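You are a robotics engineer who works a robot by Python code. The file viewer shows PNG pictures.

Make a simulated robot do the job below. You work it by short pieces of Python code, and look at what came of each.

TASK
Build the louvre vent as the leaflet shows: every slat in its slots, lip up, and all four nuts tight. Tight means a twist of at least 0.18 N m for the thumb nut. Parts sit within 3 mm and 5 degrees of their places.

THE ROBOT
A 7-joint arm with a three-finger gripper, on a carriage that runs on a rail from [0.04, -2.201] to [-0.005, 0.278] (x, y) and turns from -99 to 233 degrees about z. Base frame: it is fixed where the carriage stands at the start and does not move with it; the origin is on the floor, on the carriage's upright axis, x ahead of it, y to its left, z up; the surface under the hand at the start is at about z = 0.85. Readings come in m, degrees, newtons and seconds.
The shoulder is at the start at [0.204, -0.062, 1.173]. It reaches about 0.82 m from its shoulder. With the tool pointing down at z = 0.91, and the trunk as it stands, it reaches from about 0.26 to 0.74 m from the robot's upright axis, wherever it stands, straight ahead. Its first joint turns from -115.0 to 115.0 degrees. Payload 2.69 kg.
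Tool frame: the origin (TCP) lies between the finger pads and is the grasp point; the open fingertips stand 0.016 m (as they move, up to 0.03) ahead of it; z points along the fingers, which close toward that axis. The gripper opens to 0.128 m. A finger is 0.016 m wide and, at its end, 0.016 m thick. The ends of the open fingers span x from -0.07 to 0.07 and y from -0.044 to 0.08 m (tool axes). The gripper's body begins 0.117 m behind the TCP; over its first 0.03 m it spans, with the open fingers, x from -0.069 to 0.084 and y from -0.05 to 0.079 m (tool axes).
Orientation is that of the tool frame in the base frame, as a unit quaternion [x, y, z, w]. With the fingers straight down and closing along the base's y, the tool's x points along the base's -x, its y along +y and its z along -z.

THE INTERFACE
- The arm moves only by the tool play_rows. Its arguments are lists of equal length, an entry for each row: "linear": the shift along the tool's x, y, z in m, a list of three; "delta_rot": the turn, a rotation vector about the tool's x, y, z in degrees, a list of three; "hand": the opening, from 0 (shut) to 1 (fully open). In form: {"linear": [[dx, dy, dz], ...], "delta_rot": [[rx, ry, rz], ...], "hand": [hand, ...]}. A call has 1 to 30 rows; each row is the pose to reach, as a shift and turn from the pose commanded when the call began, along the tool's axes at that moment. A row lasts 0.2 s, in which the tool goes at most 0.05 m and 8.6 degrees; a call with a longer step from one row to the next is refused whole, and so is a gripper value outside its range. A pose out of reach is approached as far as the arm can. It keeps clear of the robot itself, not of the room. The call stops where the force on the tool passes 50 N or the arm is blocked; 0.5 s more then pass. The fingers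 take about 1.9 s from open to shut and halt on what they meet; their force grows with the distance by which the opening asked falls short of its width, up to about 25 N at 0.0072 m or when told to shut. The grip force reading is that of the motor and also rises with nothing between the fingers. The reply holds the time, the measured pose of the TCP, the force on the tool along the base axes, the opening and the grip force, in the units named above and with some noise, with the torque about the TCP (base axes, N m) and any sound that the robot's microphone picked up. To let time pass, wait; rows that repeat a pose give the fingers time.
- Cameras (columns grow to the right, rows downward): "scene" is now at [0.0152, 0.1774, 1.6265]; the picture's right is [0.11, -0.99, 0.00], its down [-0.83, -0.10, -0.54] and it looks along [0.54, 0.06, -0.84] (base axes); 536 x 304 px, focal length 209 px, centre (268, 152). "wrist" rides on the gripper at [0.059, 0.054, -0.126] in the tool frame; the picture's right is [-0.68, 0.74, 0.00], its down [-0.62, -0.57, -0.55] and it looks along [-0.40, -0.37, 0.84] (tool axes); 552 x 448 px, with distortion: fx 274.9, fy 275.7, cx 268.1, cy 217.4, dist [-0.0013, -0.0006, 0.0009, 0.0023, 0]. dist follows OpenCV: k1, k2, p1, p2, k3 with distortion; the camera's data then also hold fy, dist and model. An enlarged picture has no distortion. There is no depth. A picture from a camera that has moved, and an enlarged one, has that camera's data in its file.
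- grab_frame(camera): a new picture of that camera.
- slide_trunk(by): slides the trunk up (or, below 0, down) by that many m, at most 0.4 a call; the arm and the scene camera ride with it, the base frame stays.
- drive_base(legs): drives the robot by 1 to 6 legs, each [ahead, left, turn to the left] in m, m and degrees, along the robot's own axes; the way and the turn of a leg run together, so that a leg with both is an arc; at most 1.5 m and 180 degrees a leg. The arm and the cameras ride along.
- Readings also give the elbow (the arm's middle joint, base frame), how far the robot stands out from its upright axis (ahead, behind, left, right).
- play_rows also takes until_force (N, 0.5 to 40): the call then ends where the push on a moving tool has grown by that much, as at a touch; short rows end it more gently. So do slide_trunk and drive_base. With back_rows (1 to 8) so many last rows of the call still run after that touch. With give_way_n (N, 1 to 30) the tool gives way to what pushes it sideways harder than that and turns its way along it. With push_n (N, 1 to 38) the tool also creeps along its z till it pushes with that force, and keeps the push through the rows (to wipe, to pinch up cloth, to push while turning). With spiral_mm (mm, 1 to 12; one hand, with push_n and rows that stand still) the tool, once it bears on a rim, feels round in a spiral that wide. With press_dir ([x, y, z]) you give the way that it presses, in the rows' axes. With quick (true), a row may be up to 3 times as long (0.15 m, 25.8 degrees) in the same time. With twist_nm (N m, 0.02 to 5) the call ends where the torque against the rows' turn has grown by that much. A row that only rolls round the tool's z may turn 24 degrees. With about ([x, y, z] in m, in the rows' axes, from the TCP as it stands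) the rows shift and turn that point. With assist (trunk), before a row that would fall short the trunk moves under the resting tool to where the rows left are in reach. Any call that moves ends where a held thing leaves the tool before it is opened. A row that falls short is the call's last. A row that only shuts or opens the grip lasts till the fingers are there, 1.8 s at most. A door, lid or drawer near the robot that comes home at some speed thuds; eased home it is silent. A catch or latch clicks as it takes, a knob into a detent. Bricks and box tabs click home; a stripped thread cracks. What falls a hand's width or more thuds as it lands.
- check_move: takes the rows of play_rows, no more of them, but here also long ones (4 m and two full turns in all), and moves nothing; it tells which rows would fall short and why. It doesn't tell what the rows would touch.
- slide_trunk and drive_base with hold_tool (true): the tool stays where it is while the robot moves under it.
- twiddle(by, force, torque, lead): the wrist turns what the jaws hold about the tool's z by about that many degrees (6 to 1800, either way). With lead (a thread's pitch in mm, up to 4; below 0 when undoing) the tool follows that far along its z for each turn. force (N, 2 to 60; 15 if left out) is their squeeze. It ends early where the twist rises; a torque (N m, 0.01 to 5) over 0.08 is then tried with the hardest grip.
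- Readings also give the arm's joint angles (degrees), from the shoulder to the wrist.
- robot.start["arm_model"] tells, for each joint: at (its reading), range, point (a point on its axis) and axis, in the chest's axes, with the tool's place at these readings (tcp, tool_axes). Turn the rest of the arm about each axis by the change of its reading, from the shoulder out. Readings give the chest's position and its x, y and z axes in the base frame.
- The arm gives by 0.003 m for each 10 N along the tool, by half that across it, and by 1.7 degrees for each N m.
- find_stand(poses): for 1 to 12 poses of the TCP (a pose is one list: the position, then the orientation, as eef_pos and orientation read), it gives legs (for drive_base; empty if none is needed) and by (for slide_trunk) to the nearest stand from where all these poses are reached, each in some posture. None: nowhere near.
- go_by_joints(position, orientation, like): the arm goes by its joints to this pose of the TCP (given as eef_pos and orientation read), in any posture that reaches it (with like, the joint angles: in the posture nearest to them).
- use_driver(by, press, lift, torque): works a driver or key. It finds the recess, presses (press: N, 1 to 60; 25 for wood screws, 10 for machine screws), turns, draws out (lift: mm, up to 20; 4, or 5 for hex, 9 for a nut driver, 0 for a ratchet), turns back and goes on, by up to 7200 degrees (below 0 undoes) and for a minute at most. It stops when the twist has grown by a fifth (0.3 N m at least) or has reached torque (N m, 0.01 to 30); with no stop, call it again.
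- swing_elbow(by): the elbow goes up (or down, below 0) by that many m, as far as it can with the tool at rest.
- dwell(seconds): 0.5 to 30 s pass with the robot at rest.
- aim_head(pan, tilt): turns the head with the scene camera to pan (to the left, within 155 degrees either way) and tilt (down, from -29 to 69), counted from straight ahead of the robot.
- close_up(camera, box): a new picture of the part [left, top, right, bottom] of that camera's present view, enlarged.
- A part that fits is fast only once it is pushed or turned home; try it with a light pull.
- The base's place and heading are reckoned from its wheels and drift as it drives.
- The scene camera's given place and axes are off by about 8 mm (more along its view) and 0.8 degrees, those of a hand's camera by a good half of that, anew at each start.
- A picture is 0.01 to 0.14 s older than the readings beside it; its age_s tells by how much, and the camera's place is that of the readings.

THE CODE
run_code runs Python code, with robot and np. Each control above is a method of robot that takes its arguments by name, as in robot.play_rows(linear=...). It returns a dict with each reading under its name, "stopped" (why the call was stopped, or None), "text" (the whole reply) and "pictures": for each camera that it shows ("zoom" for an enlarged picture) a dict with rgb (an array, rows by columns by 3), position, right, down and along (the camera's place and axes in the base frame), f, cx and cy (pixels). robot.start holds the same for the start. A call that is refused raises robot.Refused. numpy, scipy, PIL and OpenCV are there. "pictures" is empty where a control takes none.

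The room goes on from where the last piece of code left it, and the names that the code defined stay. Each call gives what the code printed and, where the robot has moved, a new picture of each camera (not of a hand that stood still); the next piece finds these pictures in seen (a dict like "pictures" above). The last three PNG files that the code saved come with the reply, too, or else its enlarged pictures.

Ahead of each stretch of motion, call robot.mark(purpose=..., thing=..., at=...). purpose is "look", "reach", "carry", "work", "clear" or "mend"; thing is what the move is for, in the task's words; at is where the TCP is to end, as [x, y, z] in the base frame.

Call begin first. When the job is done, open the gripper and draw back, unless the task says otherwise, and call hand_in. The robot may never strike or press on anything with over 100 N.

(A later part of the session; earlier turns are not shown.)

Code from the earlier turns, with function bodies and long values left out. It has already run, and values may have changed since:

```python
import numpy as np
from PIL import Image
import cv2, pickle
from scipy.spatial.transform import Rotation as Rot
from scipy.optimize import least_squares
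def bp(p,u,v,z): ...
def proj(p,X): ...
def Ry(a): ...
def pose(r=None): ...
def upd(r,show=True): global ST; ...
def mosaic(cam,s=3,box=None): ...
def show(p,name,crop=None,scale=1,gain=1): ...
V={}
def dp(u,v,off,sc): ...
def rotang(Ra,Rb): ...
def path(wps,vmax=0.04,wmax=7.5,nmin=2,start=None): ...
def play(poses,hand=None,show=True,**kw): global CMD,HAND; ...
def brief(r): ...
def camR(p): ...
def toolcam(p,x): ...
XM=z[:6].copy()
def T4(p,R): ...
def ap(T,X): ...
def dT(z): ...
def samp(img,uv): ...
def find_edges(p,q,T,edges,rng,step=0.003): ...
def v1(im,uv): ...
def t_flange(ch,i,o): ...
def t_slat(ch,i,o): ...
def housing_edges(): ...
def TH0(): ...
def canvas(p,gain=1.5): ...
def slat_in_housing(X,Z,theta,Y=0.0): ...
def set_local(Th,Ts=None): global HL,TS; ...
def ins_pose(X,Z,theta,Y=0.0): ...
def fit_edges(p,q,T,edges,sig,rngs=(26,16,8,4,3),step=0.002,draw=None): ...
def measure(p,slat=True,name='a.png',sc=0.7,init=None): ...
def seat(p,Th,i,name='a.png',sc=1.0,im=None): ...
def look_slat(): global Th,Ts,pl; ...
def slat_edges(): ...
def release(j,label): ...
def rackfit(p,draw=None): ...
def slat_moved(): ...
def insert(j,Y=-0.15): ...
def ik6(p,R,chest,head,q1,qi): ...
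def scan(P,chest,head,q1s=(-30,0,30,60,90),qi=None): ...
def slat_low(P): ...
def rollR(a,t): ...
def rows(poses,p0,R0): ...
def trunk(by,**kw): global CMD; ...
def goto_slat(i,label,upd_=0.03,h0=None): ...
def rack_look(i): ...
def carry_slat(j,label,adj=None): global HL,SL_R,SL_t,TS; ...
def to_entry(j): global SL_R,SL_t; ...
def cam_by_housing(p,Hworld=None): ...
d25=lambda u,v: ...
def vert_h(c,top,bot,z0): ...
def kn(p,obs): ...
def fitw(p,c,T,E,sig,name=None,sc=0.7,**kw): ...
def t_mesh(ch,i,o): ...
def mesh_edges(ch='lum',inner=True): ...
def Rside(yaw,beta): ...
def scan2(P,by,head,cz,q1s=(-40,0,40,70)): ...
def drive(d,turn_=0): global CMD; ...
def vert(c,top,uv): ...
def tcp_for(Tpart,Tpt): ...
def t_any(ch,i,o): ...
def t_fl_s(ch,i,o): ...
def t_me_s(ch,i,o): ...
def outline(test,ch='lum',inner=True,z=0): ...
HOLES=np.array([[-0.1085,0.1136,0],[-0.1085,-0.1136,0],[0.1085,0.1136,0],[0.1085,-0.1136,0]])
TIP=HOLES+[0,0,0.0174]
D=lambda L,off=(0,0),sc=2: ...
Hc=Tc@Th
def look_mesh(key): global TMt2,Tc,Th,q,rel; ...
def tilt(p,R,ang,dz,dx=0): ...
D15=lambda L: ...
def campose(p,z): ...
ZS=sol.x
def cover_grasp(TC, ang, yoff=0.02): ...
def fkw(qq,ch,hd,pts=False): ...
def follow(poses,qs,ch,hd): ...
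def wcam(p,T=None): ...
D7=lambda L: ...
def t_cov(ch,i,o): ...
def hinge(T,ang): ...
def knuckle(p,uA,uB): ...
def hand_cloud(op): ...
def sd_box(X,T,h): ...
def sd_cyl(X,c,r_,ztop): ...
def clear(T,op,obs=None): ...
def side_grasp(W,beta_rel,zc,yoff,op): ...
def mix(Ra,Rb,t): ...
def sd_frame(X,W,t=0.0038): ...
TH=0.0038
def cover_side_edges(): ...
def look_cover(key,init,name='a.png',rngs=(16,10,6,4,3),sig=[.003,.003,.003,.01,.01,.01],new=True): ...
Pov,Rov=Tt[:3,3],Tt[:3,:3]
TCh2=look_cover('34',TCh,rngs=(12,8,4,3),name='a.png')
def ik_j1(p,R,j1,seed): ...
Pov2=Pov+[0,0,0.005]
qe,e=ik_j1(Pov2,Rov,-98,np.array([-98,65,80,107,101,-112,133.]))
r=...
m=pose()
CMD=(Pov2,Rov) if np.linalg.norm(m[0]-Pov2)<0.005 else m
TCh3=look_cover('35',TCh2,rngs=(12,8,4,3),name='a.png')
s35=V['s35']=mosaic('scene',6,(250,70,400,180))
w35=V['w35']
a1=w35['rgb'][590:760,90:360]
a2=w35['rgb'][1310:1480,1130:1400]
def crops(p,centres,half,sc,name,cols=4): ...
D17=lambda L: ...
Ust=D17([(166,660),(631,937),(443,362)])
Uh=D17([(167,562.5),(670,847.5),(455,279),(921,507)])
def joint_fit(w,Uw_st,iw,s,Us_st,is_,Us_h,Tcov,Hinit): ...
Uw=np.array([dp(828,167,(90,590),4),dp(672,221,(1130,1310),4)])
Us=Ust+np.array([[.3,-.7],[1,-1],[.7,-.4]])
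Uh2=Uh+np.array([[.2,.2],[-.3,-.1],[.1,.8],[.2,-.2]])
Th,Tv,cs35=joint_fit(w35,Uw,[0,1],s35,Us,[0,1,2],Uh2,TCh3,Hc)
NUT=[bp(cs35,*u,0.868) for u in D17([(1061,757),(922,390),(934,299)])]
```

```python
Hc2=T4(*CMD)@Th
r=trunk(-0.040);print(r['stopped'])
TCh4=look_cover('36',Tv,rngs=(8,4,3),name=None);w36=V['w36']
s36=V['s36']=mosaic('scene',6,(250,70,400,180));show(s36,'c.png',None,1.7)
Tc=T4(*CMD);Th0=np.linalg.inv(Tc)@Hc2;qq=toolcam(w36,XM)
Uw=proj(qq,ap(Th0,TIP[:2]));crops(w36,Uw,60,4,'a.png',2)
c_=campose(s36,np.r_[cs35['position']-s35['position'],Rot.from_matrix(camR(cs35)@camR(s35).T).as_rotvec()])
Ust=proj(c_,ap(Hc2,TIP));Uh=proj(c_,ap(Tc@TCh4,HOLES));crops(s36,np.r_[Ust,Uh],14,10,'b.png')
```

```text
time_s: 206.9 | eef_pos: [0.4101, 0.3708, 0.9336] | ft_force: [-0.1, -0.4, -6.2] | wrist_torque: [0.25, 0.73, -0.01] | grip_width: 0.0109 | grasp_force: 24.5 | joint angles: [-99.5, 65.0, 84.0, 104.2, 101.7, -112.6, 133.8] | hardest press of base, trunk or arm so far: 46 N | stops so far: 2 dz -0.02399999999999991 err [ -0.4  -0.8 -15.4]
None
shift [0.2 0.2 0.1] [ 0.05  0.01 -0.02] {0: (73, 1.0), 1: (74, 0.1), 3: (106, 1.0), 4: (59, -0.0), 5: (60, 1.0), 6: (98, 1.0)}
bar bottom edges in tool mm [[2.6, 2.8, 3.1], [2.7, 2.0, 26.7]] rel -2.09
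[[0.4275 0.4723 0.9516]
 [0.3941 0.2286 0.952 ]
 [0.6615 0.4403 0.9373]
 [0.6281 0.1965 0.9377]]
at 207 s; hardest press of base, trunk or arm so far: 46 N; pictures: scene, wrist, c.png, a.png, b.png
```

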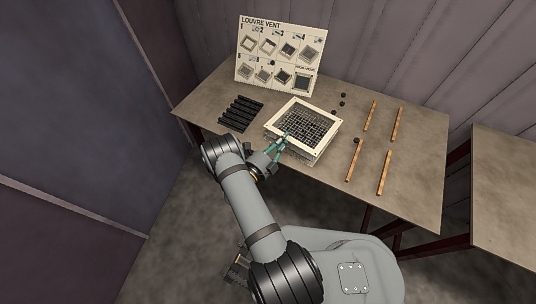

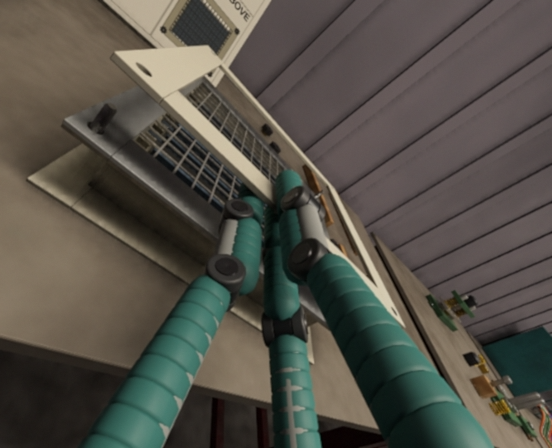

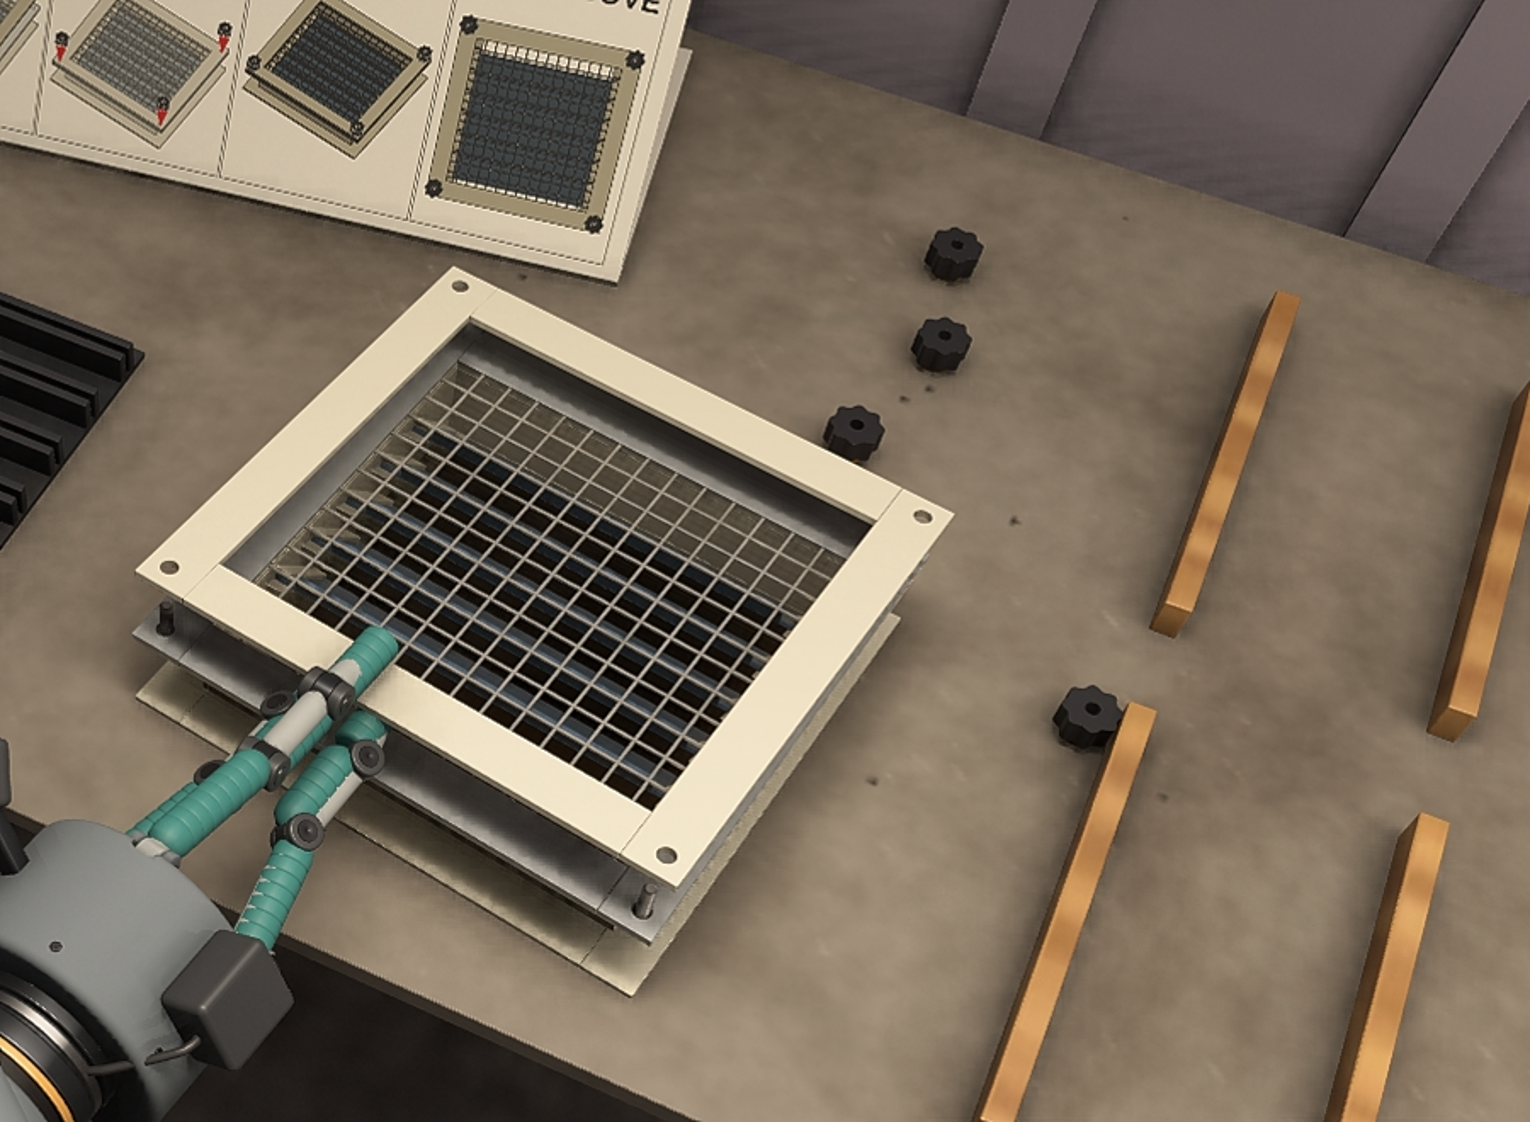

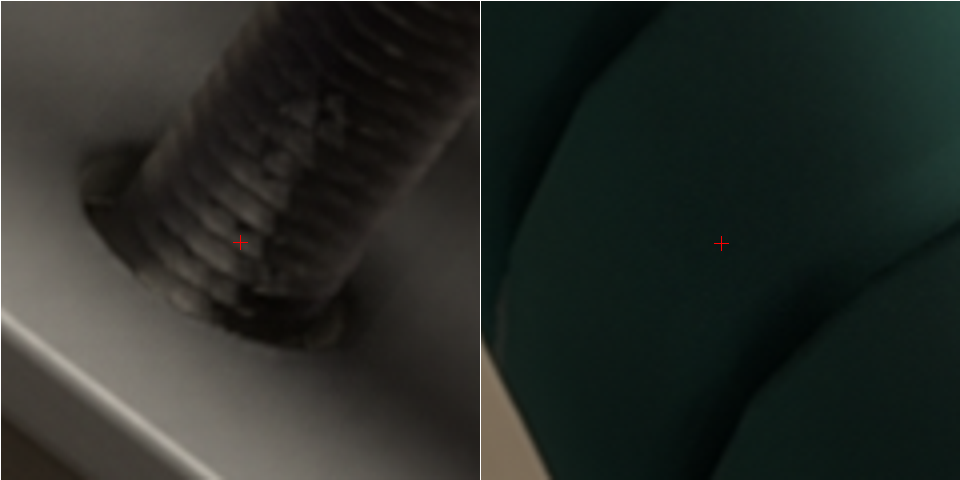

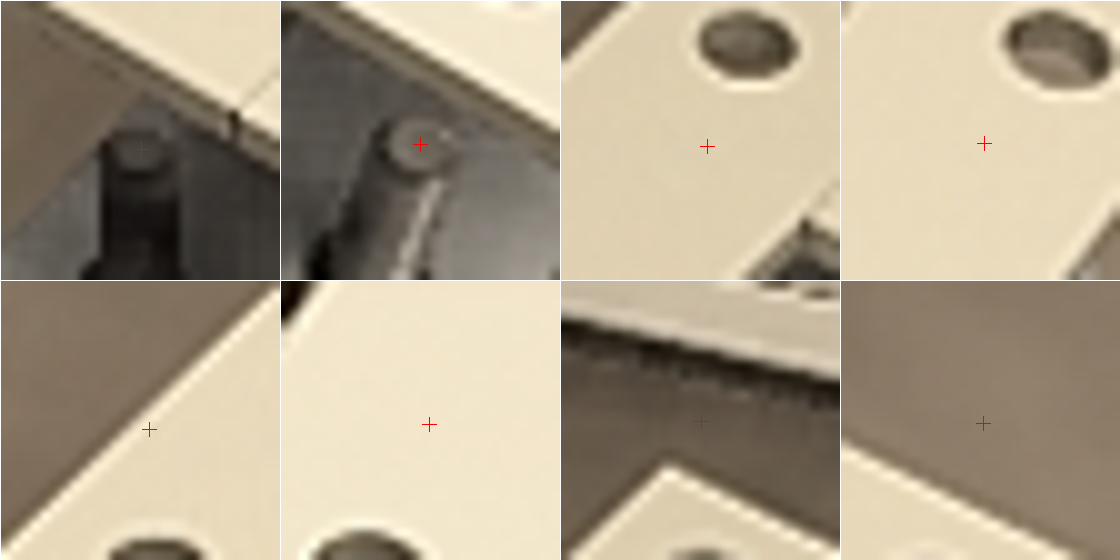

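```python
CMD=(Pov2-[0,0,0.040],Rov)
def trunk(by,**kw):
    global CMD
    r=upd(robot.slide_trunk(by=by,**kw),False)
    if r['stopped']: CMD=pose()
    elif not kw.get('hold_tool'): CMD=(CMD[0]+[0,0,by],CMD[1])
    print(brief(r),'chest',r['chest position'],'err',((pose()[0]-CMD[0])*1000).round(1));return r
Tc=T4(*CMD);Th0=np.linalg.inv(Tc)@Hc2
Uw=proj(qq,ap(Th0,TIP[:2]));print(Uw);offs=crops(w36,Uw,60,4,'a.png',2)
Ust=proj(c_,ap(Hc2,TIP));Uh=proj(c_,ap(Tc@TCh4,HOLES));crops(s36,np.r_[Ust,Uh],14,10,'b.png')
show(w36,'c.png',(200,150,800,600),2,gain=1.6)
```

```text
[[ 449.043   419.5376]
 [1458.6196 1291.0459]]
at 207 s; hardest press of base, trunk or arm so far: 46 N; pictures: a.png, b.png, c.png
```

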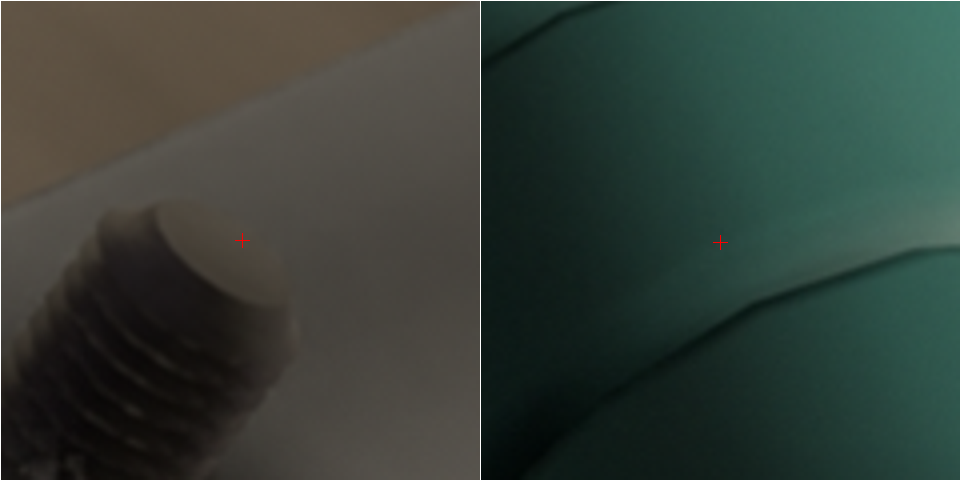

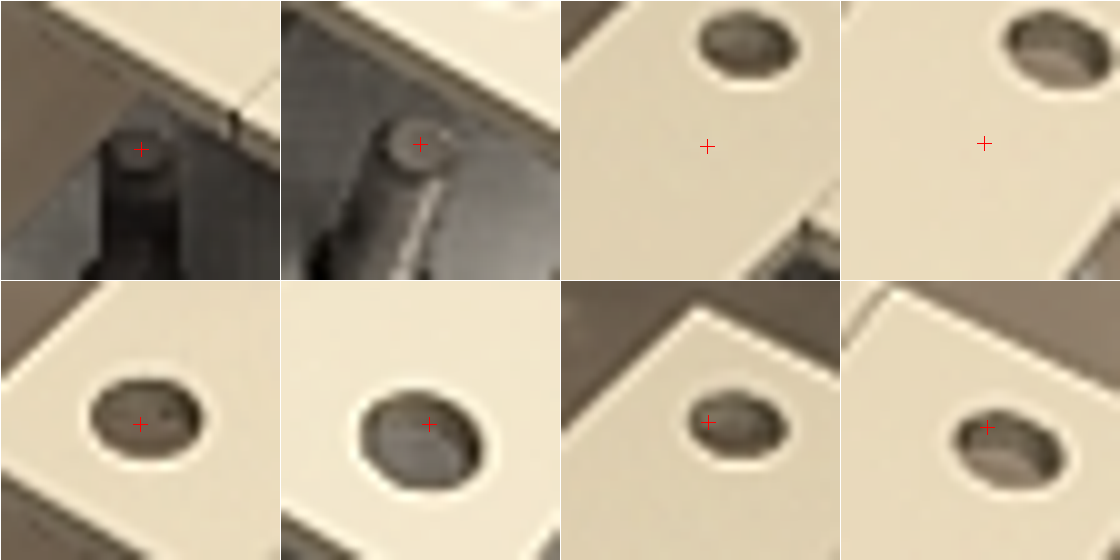

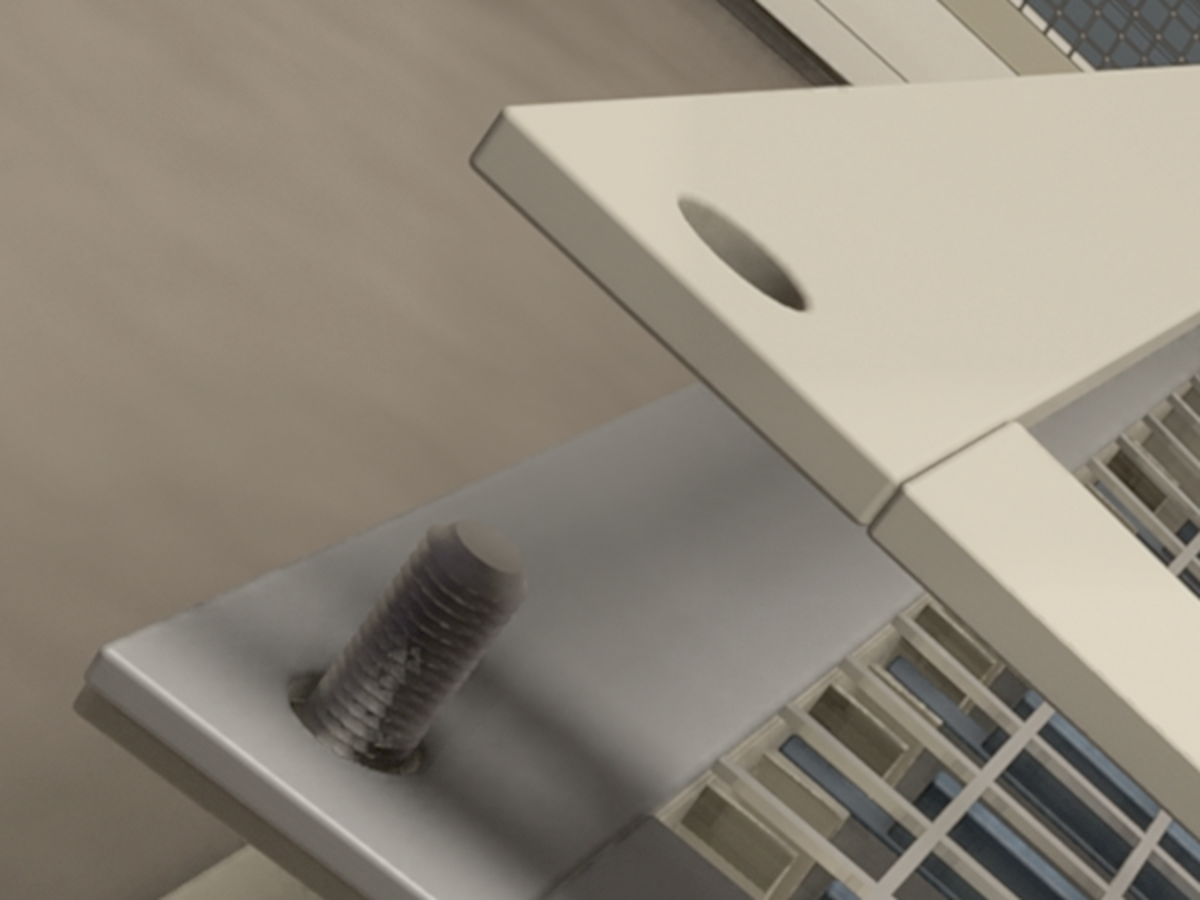

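```python
Uw2=Uw[:1]+[[-5,3.25]];Us=Ust[:2]+np.array([[-.1,.3],[-.4,-.1]]);Uh2=Uh+np.array([[.7,-.6],[-.8,1.6],[3,.2],[2.2,2.3]])
Th,Tv,cs36=joint_fit(w36,Uw2,[0],s36,Us,[0,1],Uh2,TCh4,Hc2)
# second way: scene camera held as calibrated on the housing, only the tool's pose is free
def f(x):
    Tt_=Tc@dT(x[:6]);cc=campose(c_,x[6:])
    return np.r_[(proj(cc,ap(Tt_@TCh4,HOLES))-Uh2).ravel()/0.4,(proj(cc,ap(Hc2,TIP[:2]))-Us).ravel()/0.4,(proj(qq,ap(np.linalg.inv(Tt_)@Hc2,TIP[:1]))-Uw2).ravel()/1.5,x[:3]/0.002,x[3:6]/0.008,x[6:9]/0.001,x[9:]/0.0015]
sol=least_squares(f,np.zeros(12),x_scale=0.001);print(sol.fun[:14].round(1),(sol.x[:3]*1000).round(1),np.degrees(sol.x[3:6]).round(2))
relB=np.linalg.inv(Hc2)@Tc@dT(sol.x[:6])@TCh4;print(((ap(relB,HOLES-[0,0,TH])-TIP)*1000).round(1))
```

```text
res [-0.2 -0.1 -0.  -0.3  0.3  0.4  0.2 -0.1 -0.   0.1 -0.2  0.  -0.3 -0.1] 
housing [ 0.3  0.9 -0.2] [-0.18 -0.    0.41] cover [ 0.1 -0.2  0. ] [-0.02 -0.01 -0.04]
hole bottoms - stud tips
 [[ 0.2 -1.5 21. ]
 [-0.3 -1.5 21.1]
 [-0.2 -2.   7.8]
 [-0.7 -2.   7.9]]
[ 0.1 -0.3 -0.4 -0.  -0.1  0.  -0.4 -0.1  0.1 -0.3  0.7  0.6 -0.4 -0.3] [-0.   0.3 -0.1] [-0.08 -0.54  0.03]
[[ 0.3 -1.3 20.9]
 [-0.6 -1.3 21.5]
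 [-0.1 -2.2  8. ]
 [-1.  -2.2  8.6]]
at 207 s; hardest press of base, trunk or arm so far: 46 N; pictures: none, as the robot has not moved
```

```python
def hole_centres(s,guess,half=12):
    L=s['rgb'].astype(np.float32).mean(2);out=[]
    for u,v in guess:
        x0=int(round(u))-half;y0=int(round(v))-half
        t=cv2.resize(L[y0:y0+2*half,x0:x0+2*half],None,fx=8,fy=8,interpolation=cv2.INTER_CUBIC)
        m=(t<np.percentile(t,60)-28).astype(np.uint8);n,lab,st,ce=cv2.connectedComponentsWithStats(m)
        k=1+np.argmin([np.linalg.norm(c-half*8)+(1e3 if s_[4]<400 else 0) for c,s_ in zip(ce[1:],st[1:])])
        hull=cv2.convexHull(cv2.findNonZero((lab==k).astype(np.uint8)));M=cv2.moments(hull)
        out.append((x0+(M['m10']/M['m00']+.5)/8-.5,y0+(M['m01']/M['m00']+.5)/8-.5))
    return np.array(out)
print((hole_centres(s36,Uh)-Uh2).round(2))
Tact=Tc@dT(sol.x[:6]);Hrel=Tc@np.linalg.inv(Tact)@Hc2   # housing in the commanded frame
cs36b=campose(c_,sol.x[6:])
Tt=Hrel@T4([0.0,0.0001,0.0174+0.0032+TH+0.1085*np.sin(np.radians(3.45))],Ry(3.45))@np.linalg.inv(TCh4);print((Tt[:3,3]-CMD[0])*1000,rotang(Tt[:3,:3],CMD[1]))
r=play(path([(Tt[:3,3],Tt[:3,:3])],vmax=0.003),hand=0.0);print(r['chest position'])
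def cover_check(key,zs=None):
    global TCh4
    TCh4=look_cover(key,TCh4,rngs=(8,4,3),name=None);w=V['w'+key];s=V['s'+key]=mosaic('scene',6,(250,70,400,180))
    cc=campose(s,np.r_[cs36b['position']-s36['position'],Rot.from_matrix(camR(cs36b)@camR(s36).T).as_rotvec()])
    Tp=Hc2@np.linalg.inv(Hrel)@T4(*CMD)
    Uh=hole_centres(s,proj(cc,ap(Tp@TCh4,HOLES)));Us=proj(cc,ap(Hc2,TIP));crops(s,np.r_[Us,Uh],14,10,'b.png');show(s,'c.png',None,1.7)
    Uw=proj(toolcam(w,XM),ap(np.linalg.inv(Tp)@Hc2,TIP[:1]));crops(w,Uw,60,4,'a.png',1)
    return w,s,cc,Tp,Uh,Us,Uw
w37,s37,cc,Tp,Uh,Us,Uw=cover_check('37')
print((Uh-proj(cc,ap(Tp@TCh4,HOLES))).round(1))
```

```text
[[-0.01 -0.01]
 [ 0.07  0.13]
 [-0.1   0.02]
 [ 0.   -0.05]]
[ 0.2209  1.3624 -4.8511] 0.270292659190196
time_s: 208.3 | eef_pos: [0.4103, 0.3737, 0.9279] | ft_force: [-0.6, -0.1, -6.4] | wrist_torque: [0.26, 0.76, -0.01] | grip_width: 0.0109 | grasp_force: 24.7 | joint angles: [-96.6, 61.2, 85.4, 104.0, 102.9, -113.1, 135.3] | joints allow a turn about the tool's z of: [40.0, -320.0] | hardest press of base, trunk or arm so far: 46 N | stops so far: 2 err mm [-0.4  0.8 -0.3] deg [-0.26  0.15 -0.2 ]
[0.0006, 0.0111, 1.1832]
shift [-0.1 -0.   0. ] [0.04 0.02 0.04] {0: (68, 1.0), 1: (93, 0.1), 3: (88, 0.9), 4: (47, 0.0), 5: (68, 1.0), 6: (94, 1.0)}
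bar bottom edges in tool mm [[2.5, 2.9, 3.0], [2.7, 2.0, 26.6]] rel -2.12
[[0.4271 0.4737 0.9312]
 [0.3948 0.2298 0.9307]
 [0.6612 0.4427 0.9167]
 [0.6289 0.1988 0.9162]]
[[-1.1  0. ]
 [-1.6  0.3]
 [ 0.   0.5]
 [-0.2  0.6]]
at 208 s; hardest press of base, trunk or arm so far: 46 N; pictures: scene, wrist, b.png, c.png, a.png
```

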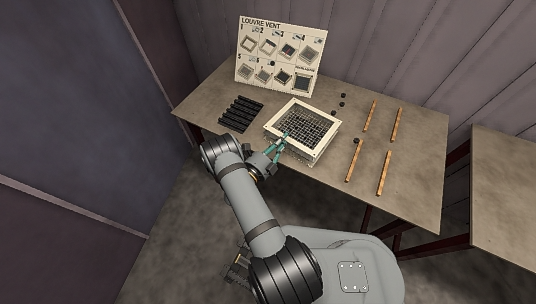

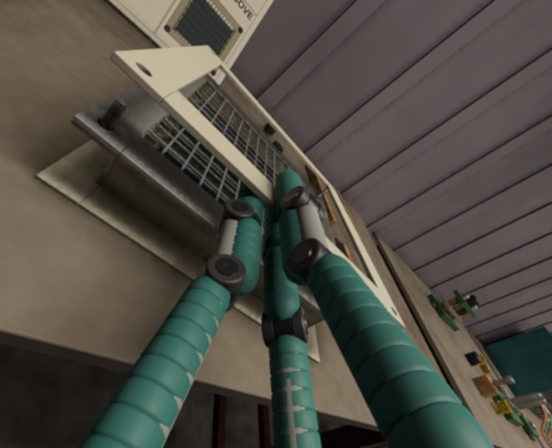

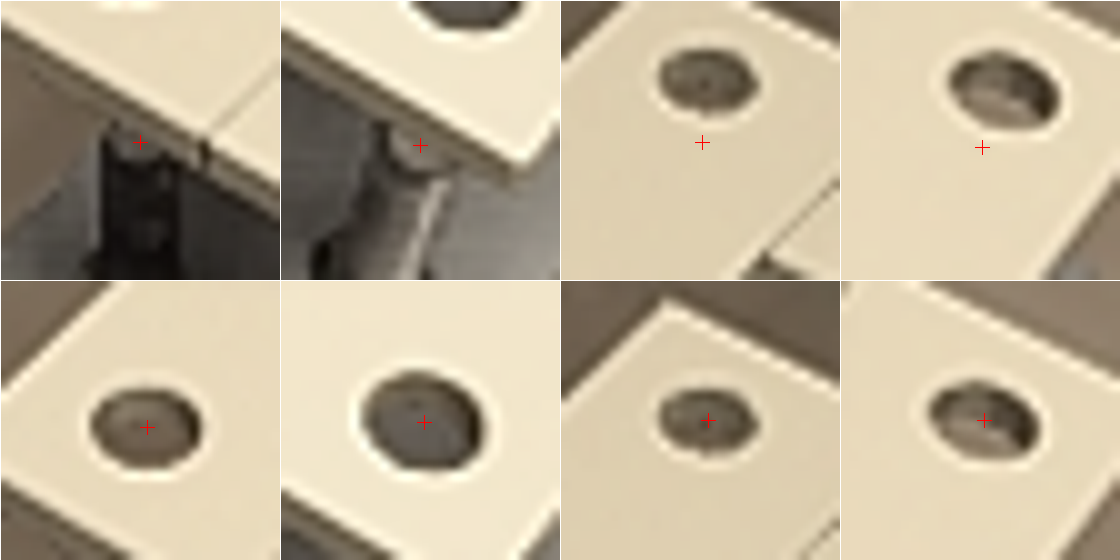

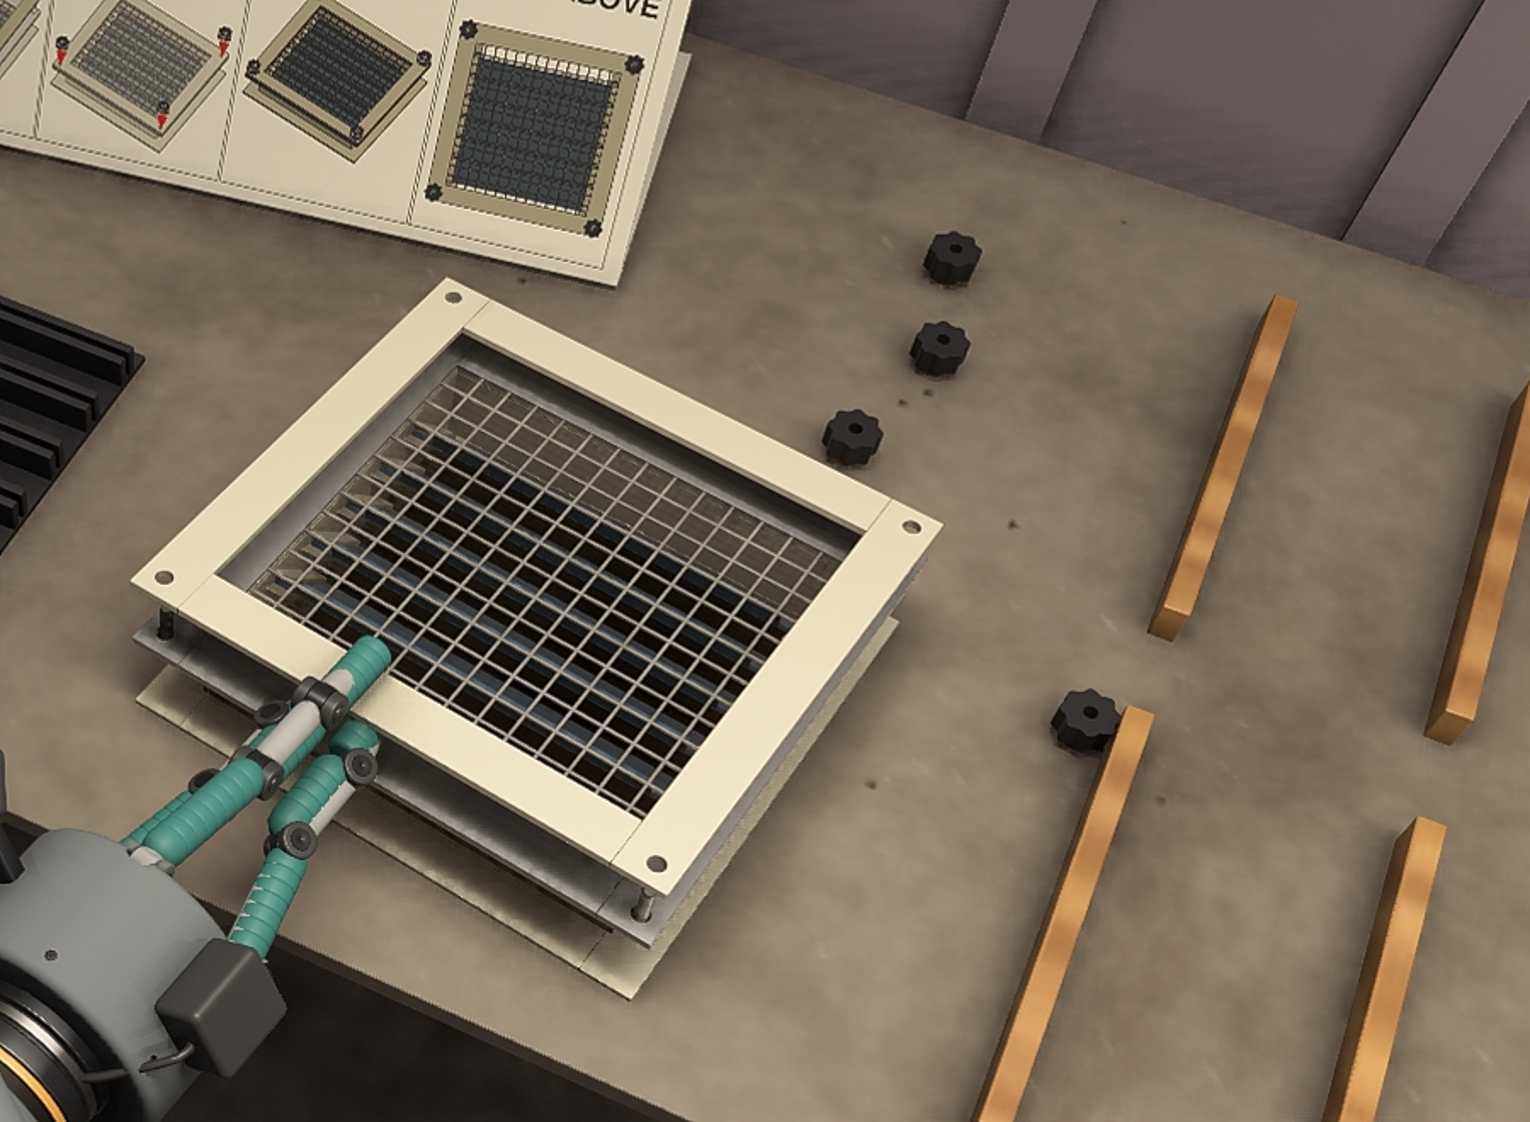

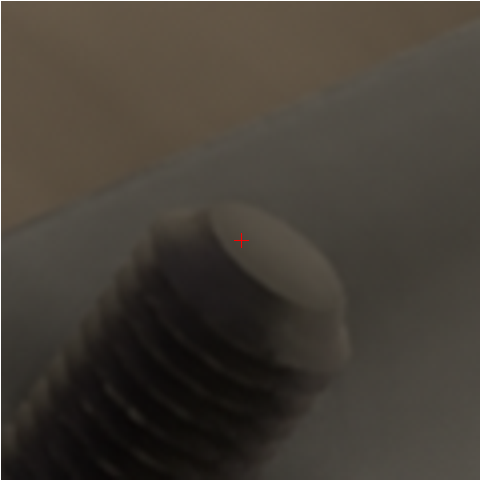

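```python
p0,R0=CMD;hy=Hrel[:3,1];hx=Hrel[:3,0]
r=play([(p0-[0,0,d]-hy*e,R0) for d,e in((0.002,0),(0.004,0.0001),(0.006,0.0002),(0.0075,0.0003),(0.009,0.0004))],hand=0.0,until_force=3);print(r['stopped'])
TCh4=look_cover('38',TCh4,rngs=(8,4,3),name='a.png');w38=V['w38']
s38=V['s38']=mosaic('scene',6,(250,70,400,180));show(s38,'c.png',None,1.7)
```

```text
time_s: 209.6 | eef_pos: [0.4112, 0.3738, 0.9194] | ft_force: [0.9, 0.1, -6.5] | wrist_torque: [0.22, 0.7, 0.07] | grip_width: 0.0109 | grasp_force: 24.4 | joint angles: [-96.3, 60.9, 87.3, 102.3, 102.9, -113.3, 135.5] | joints allow a turn about the tool's z of: [40.0, -320.0] | hardest press of base, trunk or arm so far: 46 N | stops so far: 2 err mm [0.6 1.3 0.2] deg [-0.22 -0.03 -0.03]
None
shift [ 0.2 -0.   0. ] [-0.05 -0.03 -0.05] {0: (92, 1.0), 1: (90, 0.1), 3: (51, 1.4), 4: (59, -0.0), 5: (43, 1.0), 6: (96, 1.0)}
bar bottom edges in tool mm [[2.6, 2.8, 3.2], [2.7, 2.0, 26.8]] rel -2.09
[[0.4274 0.4733 0.922 ]
 [0.3949 0.2295 0.9218]
 [0.6614 0.4421 0.9076]
 [0.6289 0.1983 0.9074]]
at 210 s; hardest press of base, trunk or arm so far: 46 N; pictures: scene, wrist, a.png, c.png
```

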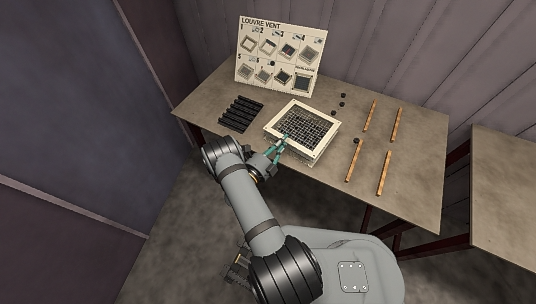

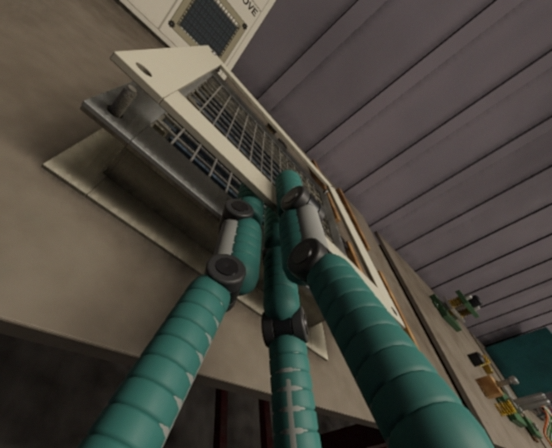

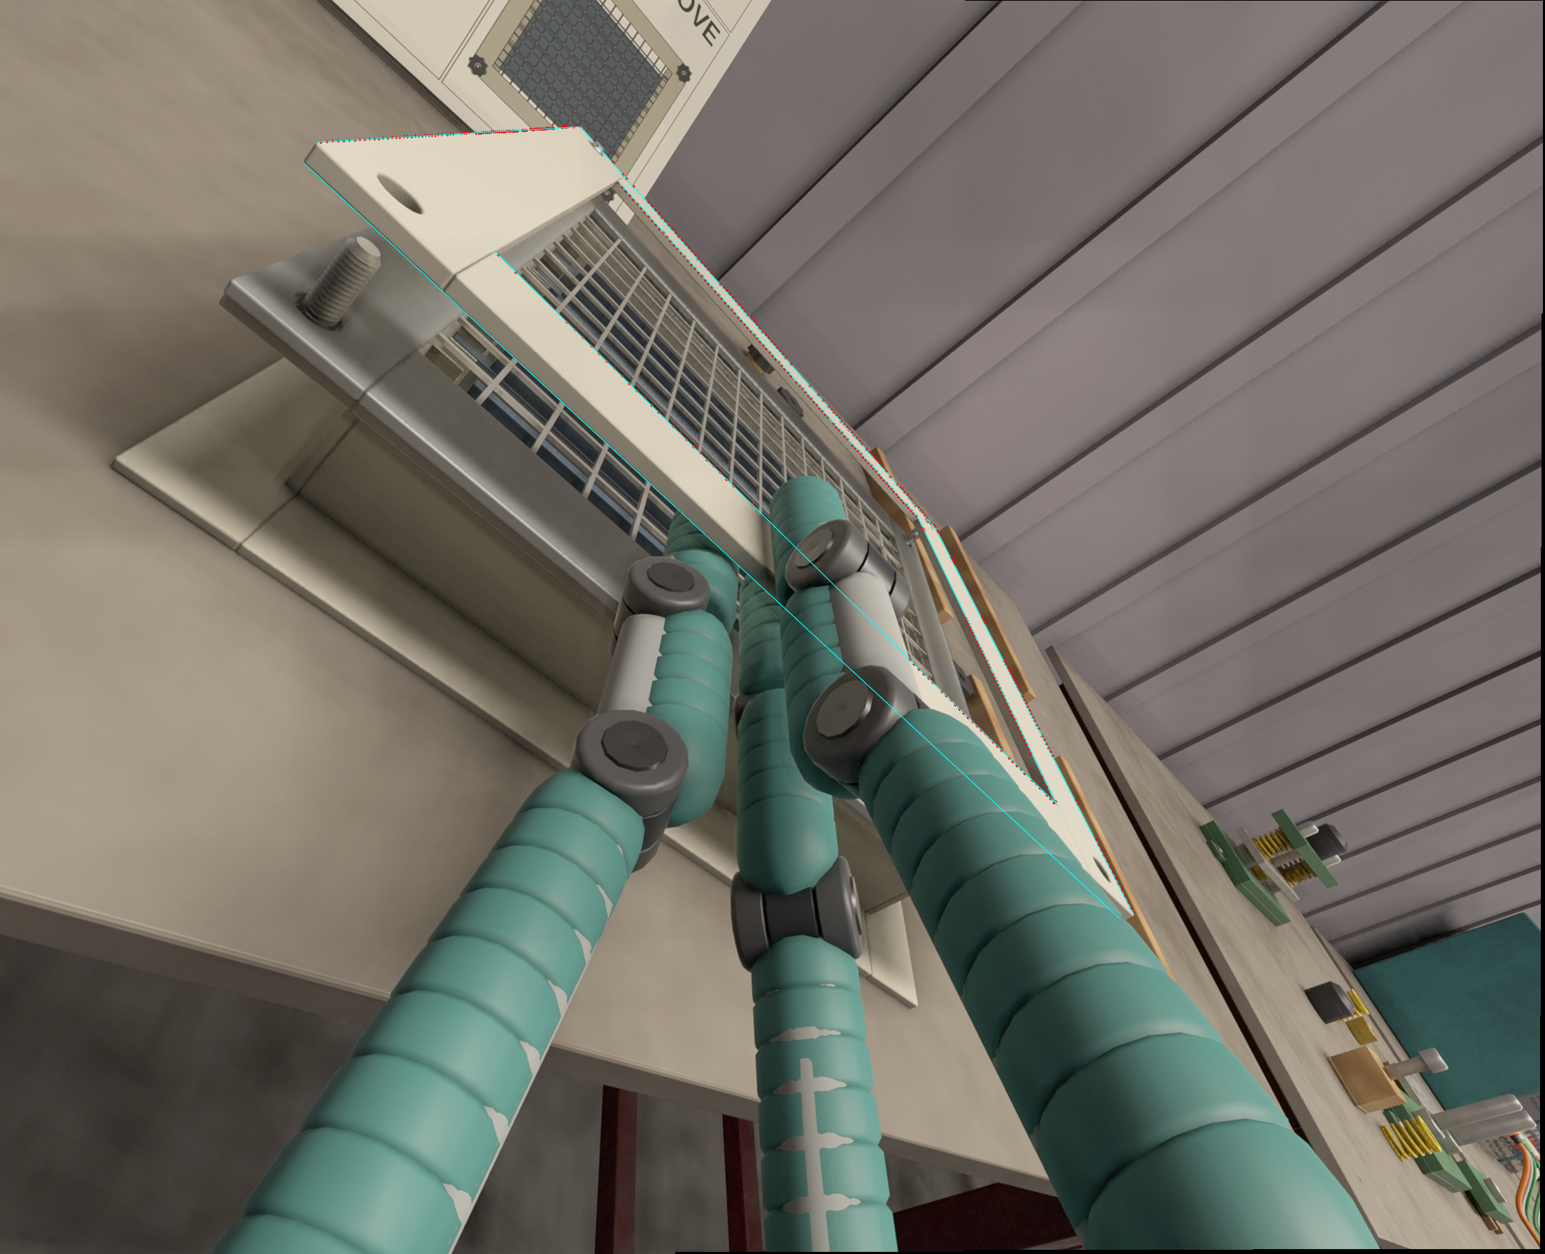

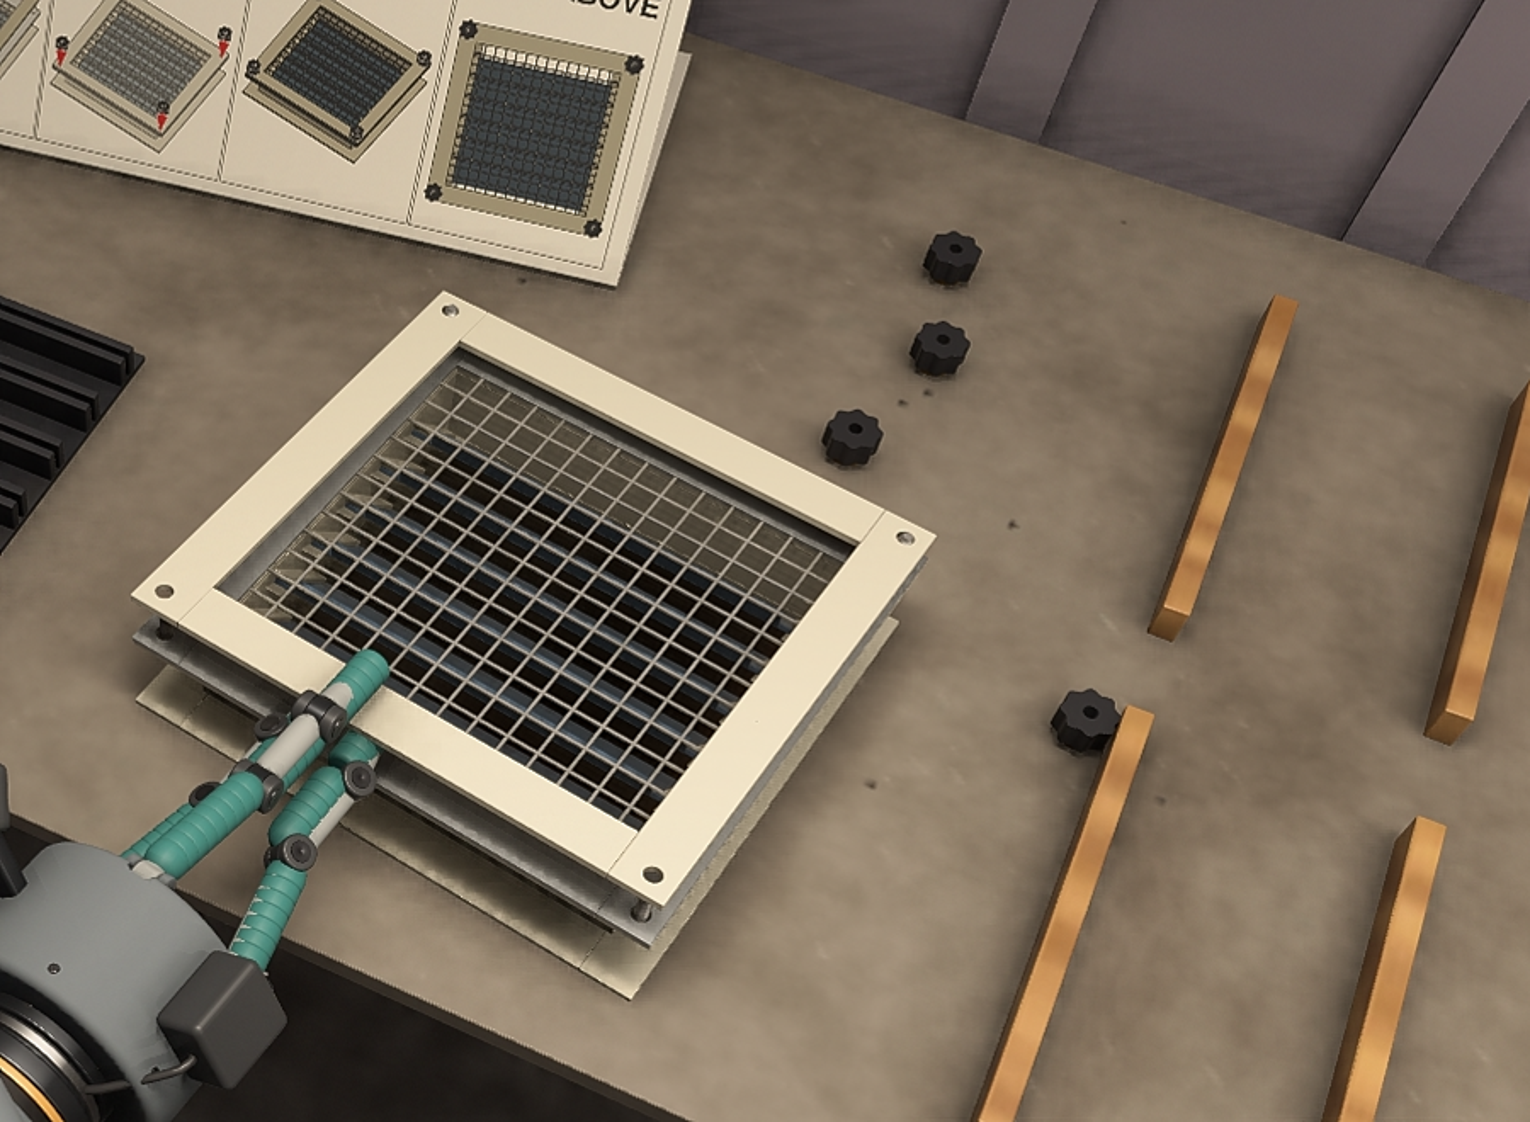

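```python
p0,R0=CMD;piv=ap(T4(p0,R0),[0,0.002,0.02])
r=play([tilt(p0,R0,0.3,0.0013,0.0001),tilt(p0,R0,0.6,0.0026,0.0002),tilt(p0,R0,0.85,0.0037,0.0002),tilt(p0,R0,0.95,0.0041,0.0002)],hand=0.0,until_force=6)
if r['stopped'] is None:
    robot.mark(purpose='clear',thing='cover frame',at=(CMD[0]-hx*0.04).round(4).tolist())
    r=play([CMD],hand=0.113)
TCh5=look_cover('39',TCh4,rngs=(12,8,4,3),name='a.png');w39=V['w39']
s39=V['s39']=mosaic('scene',6,(250,70,400,180));show(s39,'c.png',None,1.7)
```

```text
time_s: 210.8 | eef_pos: [0.412, 0.3716, 0.9144] | ft_force: [0.4, -0.5, -6.0] | wrist_torque: [0.23, 0.69, -0.03] | grip_width: 0.0109 | grasp_force: 25.1 | joint angles: [-96.0, 60.6, 86.9, 103.0, 101.8, -111.7, 135.1] | joints allow a turn about the tool's z of: [50.0, -320.0] | hardest press of base, trunk or arm so far: 46 N | stops so far: 2 err mm [ 1.2 -0.9 -1. ] deg [0.03 0.21 0.02]
time_s: 211.7 | eef_pos: [0.412, 0.3715, 0.9146] | ft_force: [0.8, 0.5, -3.5] | mean force: [0.16, -0.3, -3.98] | wrist_torque: [0.07, 0.08, 0.07] | grip_width: 0.0142 | grasp_force: 1.0 | joint angles: [-96.0, 60.6, 86.8, 103.1, 101.7, -111.5, 135.1] | joints allow a turn about the tool's z of: [50.0, -320.0] | hardest press of base, trunk or arm so far: 46 N | stops so far: 2 err mm [ 1.2 -1.  -0.8] deg [0.04 0.32 0.13]
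shift [ 2.2 -0.  -0.4] [-0.27 -0.34  0.21] {0: (82, 0.7), 1: (77, 0.1), 3: (42, 0.7), 4: (8, 0.2), 5: (60, 0.9), 6: (72, 0.7)}
bar bottom edges in tool mm [[2.2, 1.6, 5.2], [2.4, 0.8, 28.9]] rel -1.75
[[0.4291 0.4726 0.9164]
 [0.3976 0.2286 0.9172]
 [0.6632 0.4423 0.8995]
 [0.6316 0.1983 0.9003]]
at 212 s; hardest press of base, trunk or arm so far: 46 N; pictures: scene, wrist, a.png, c.png
```

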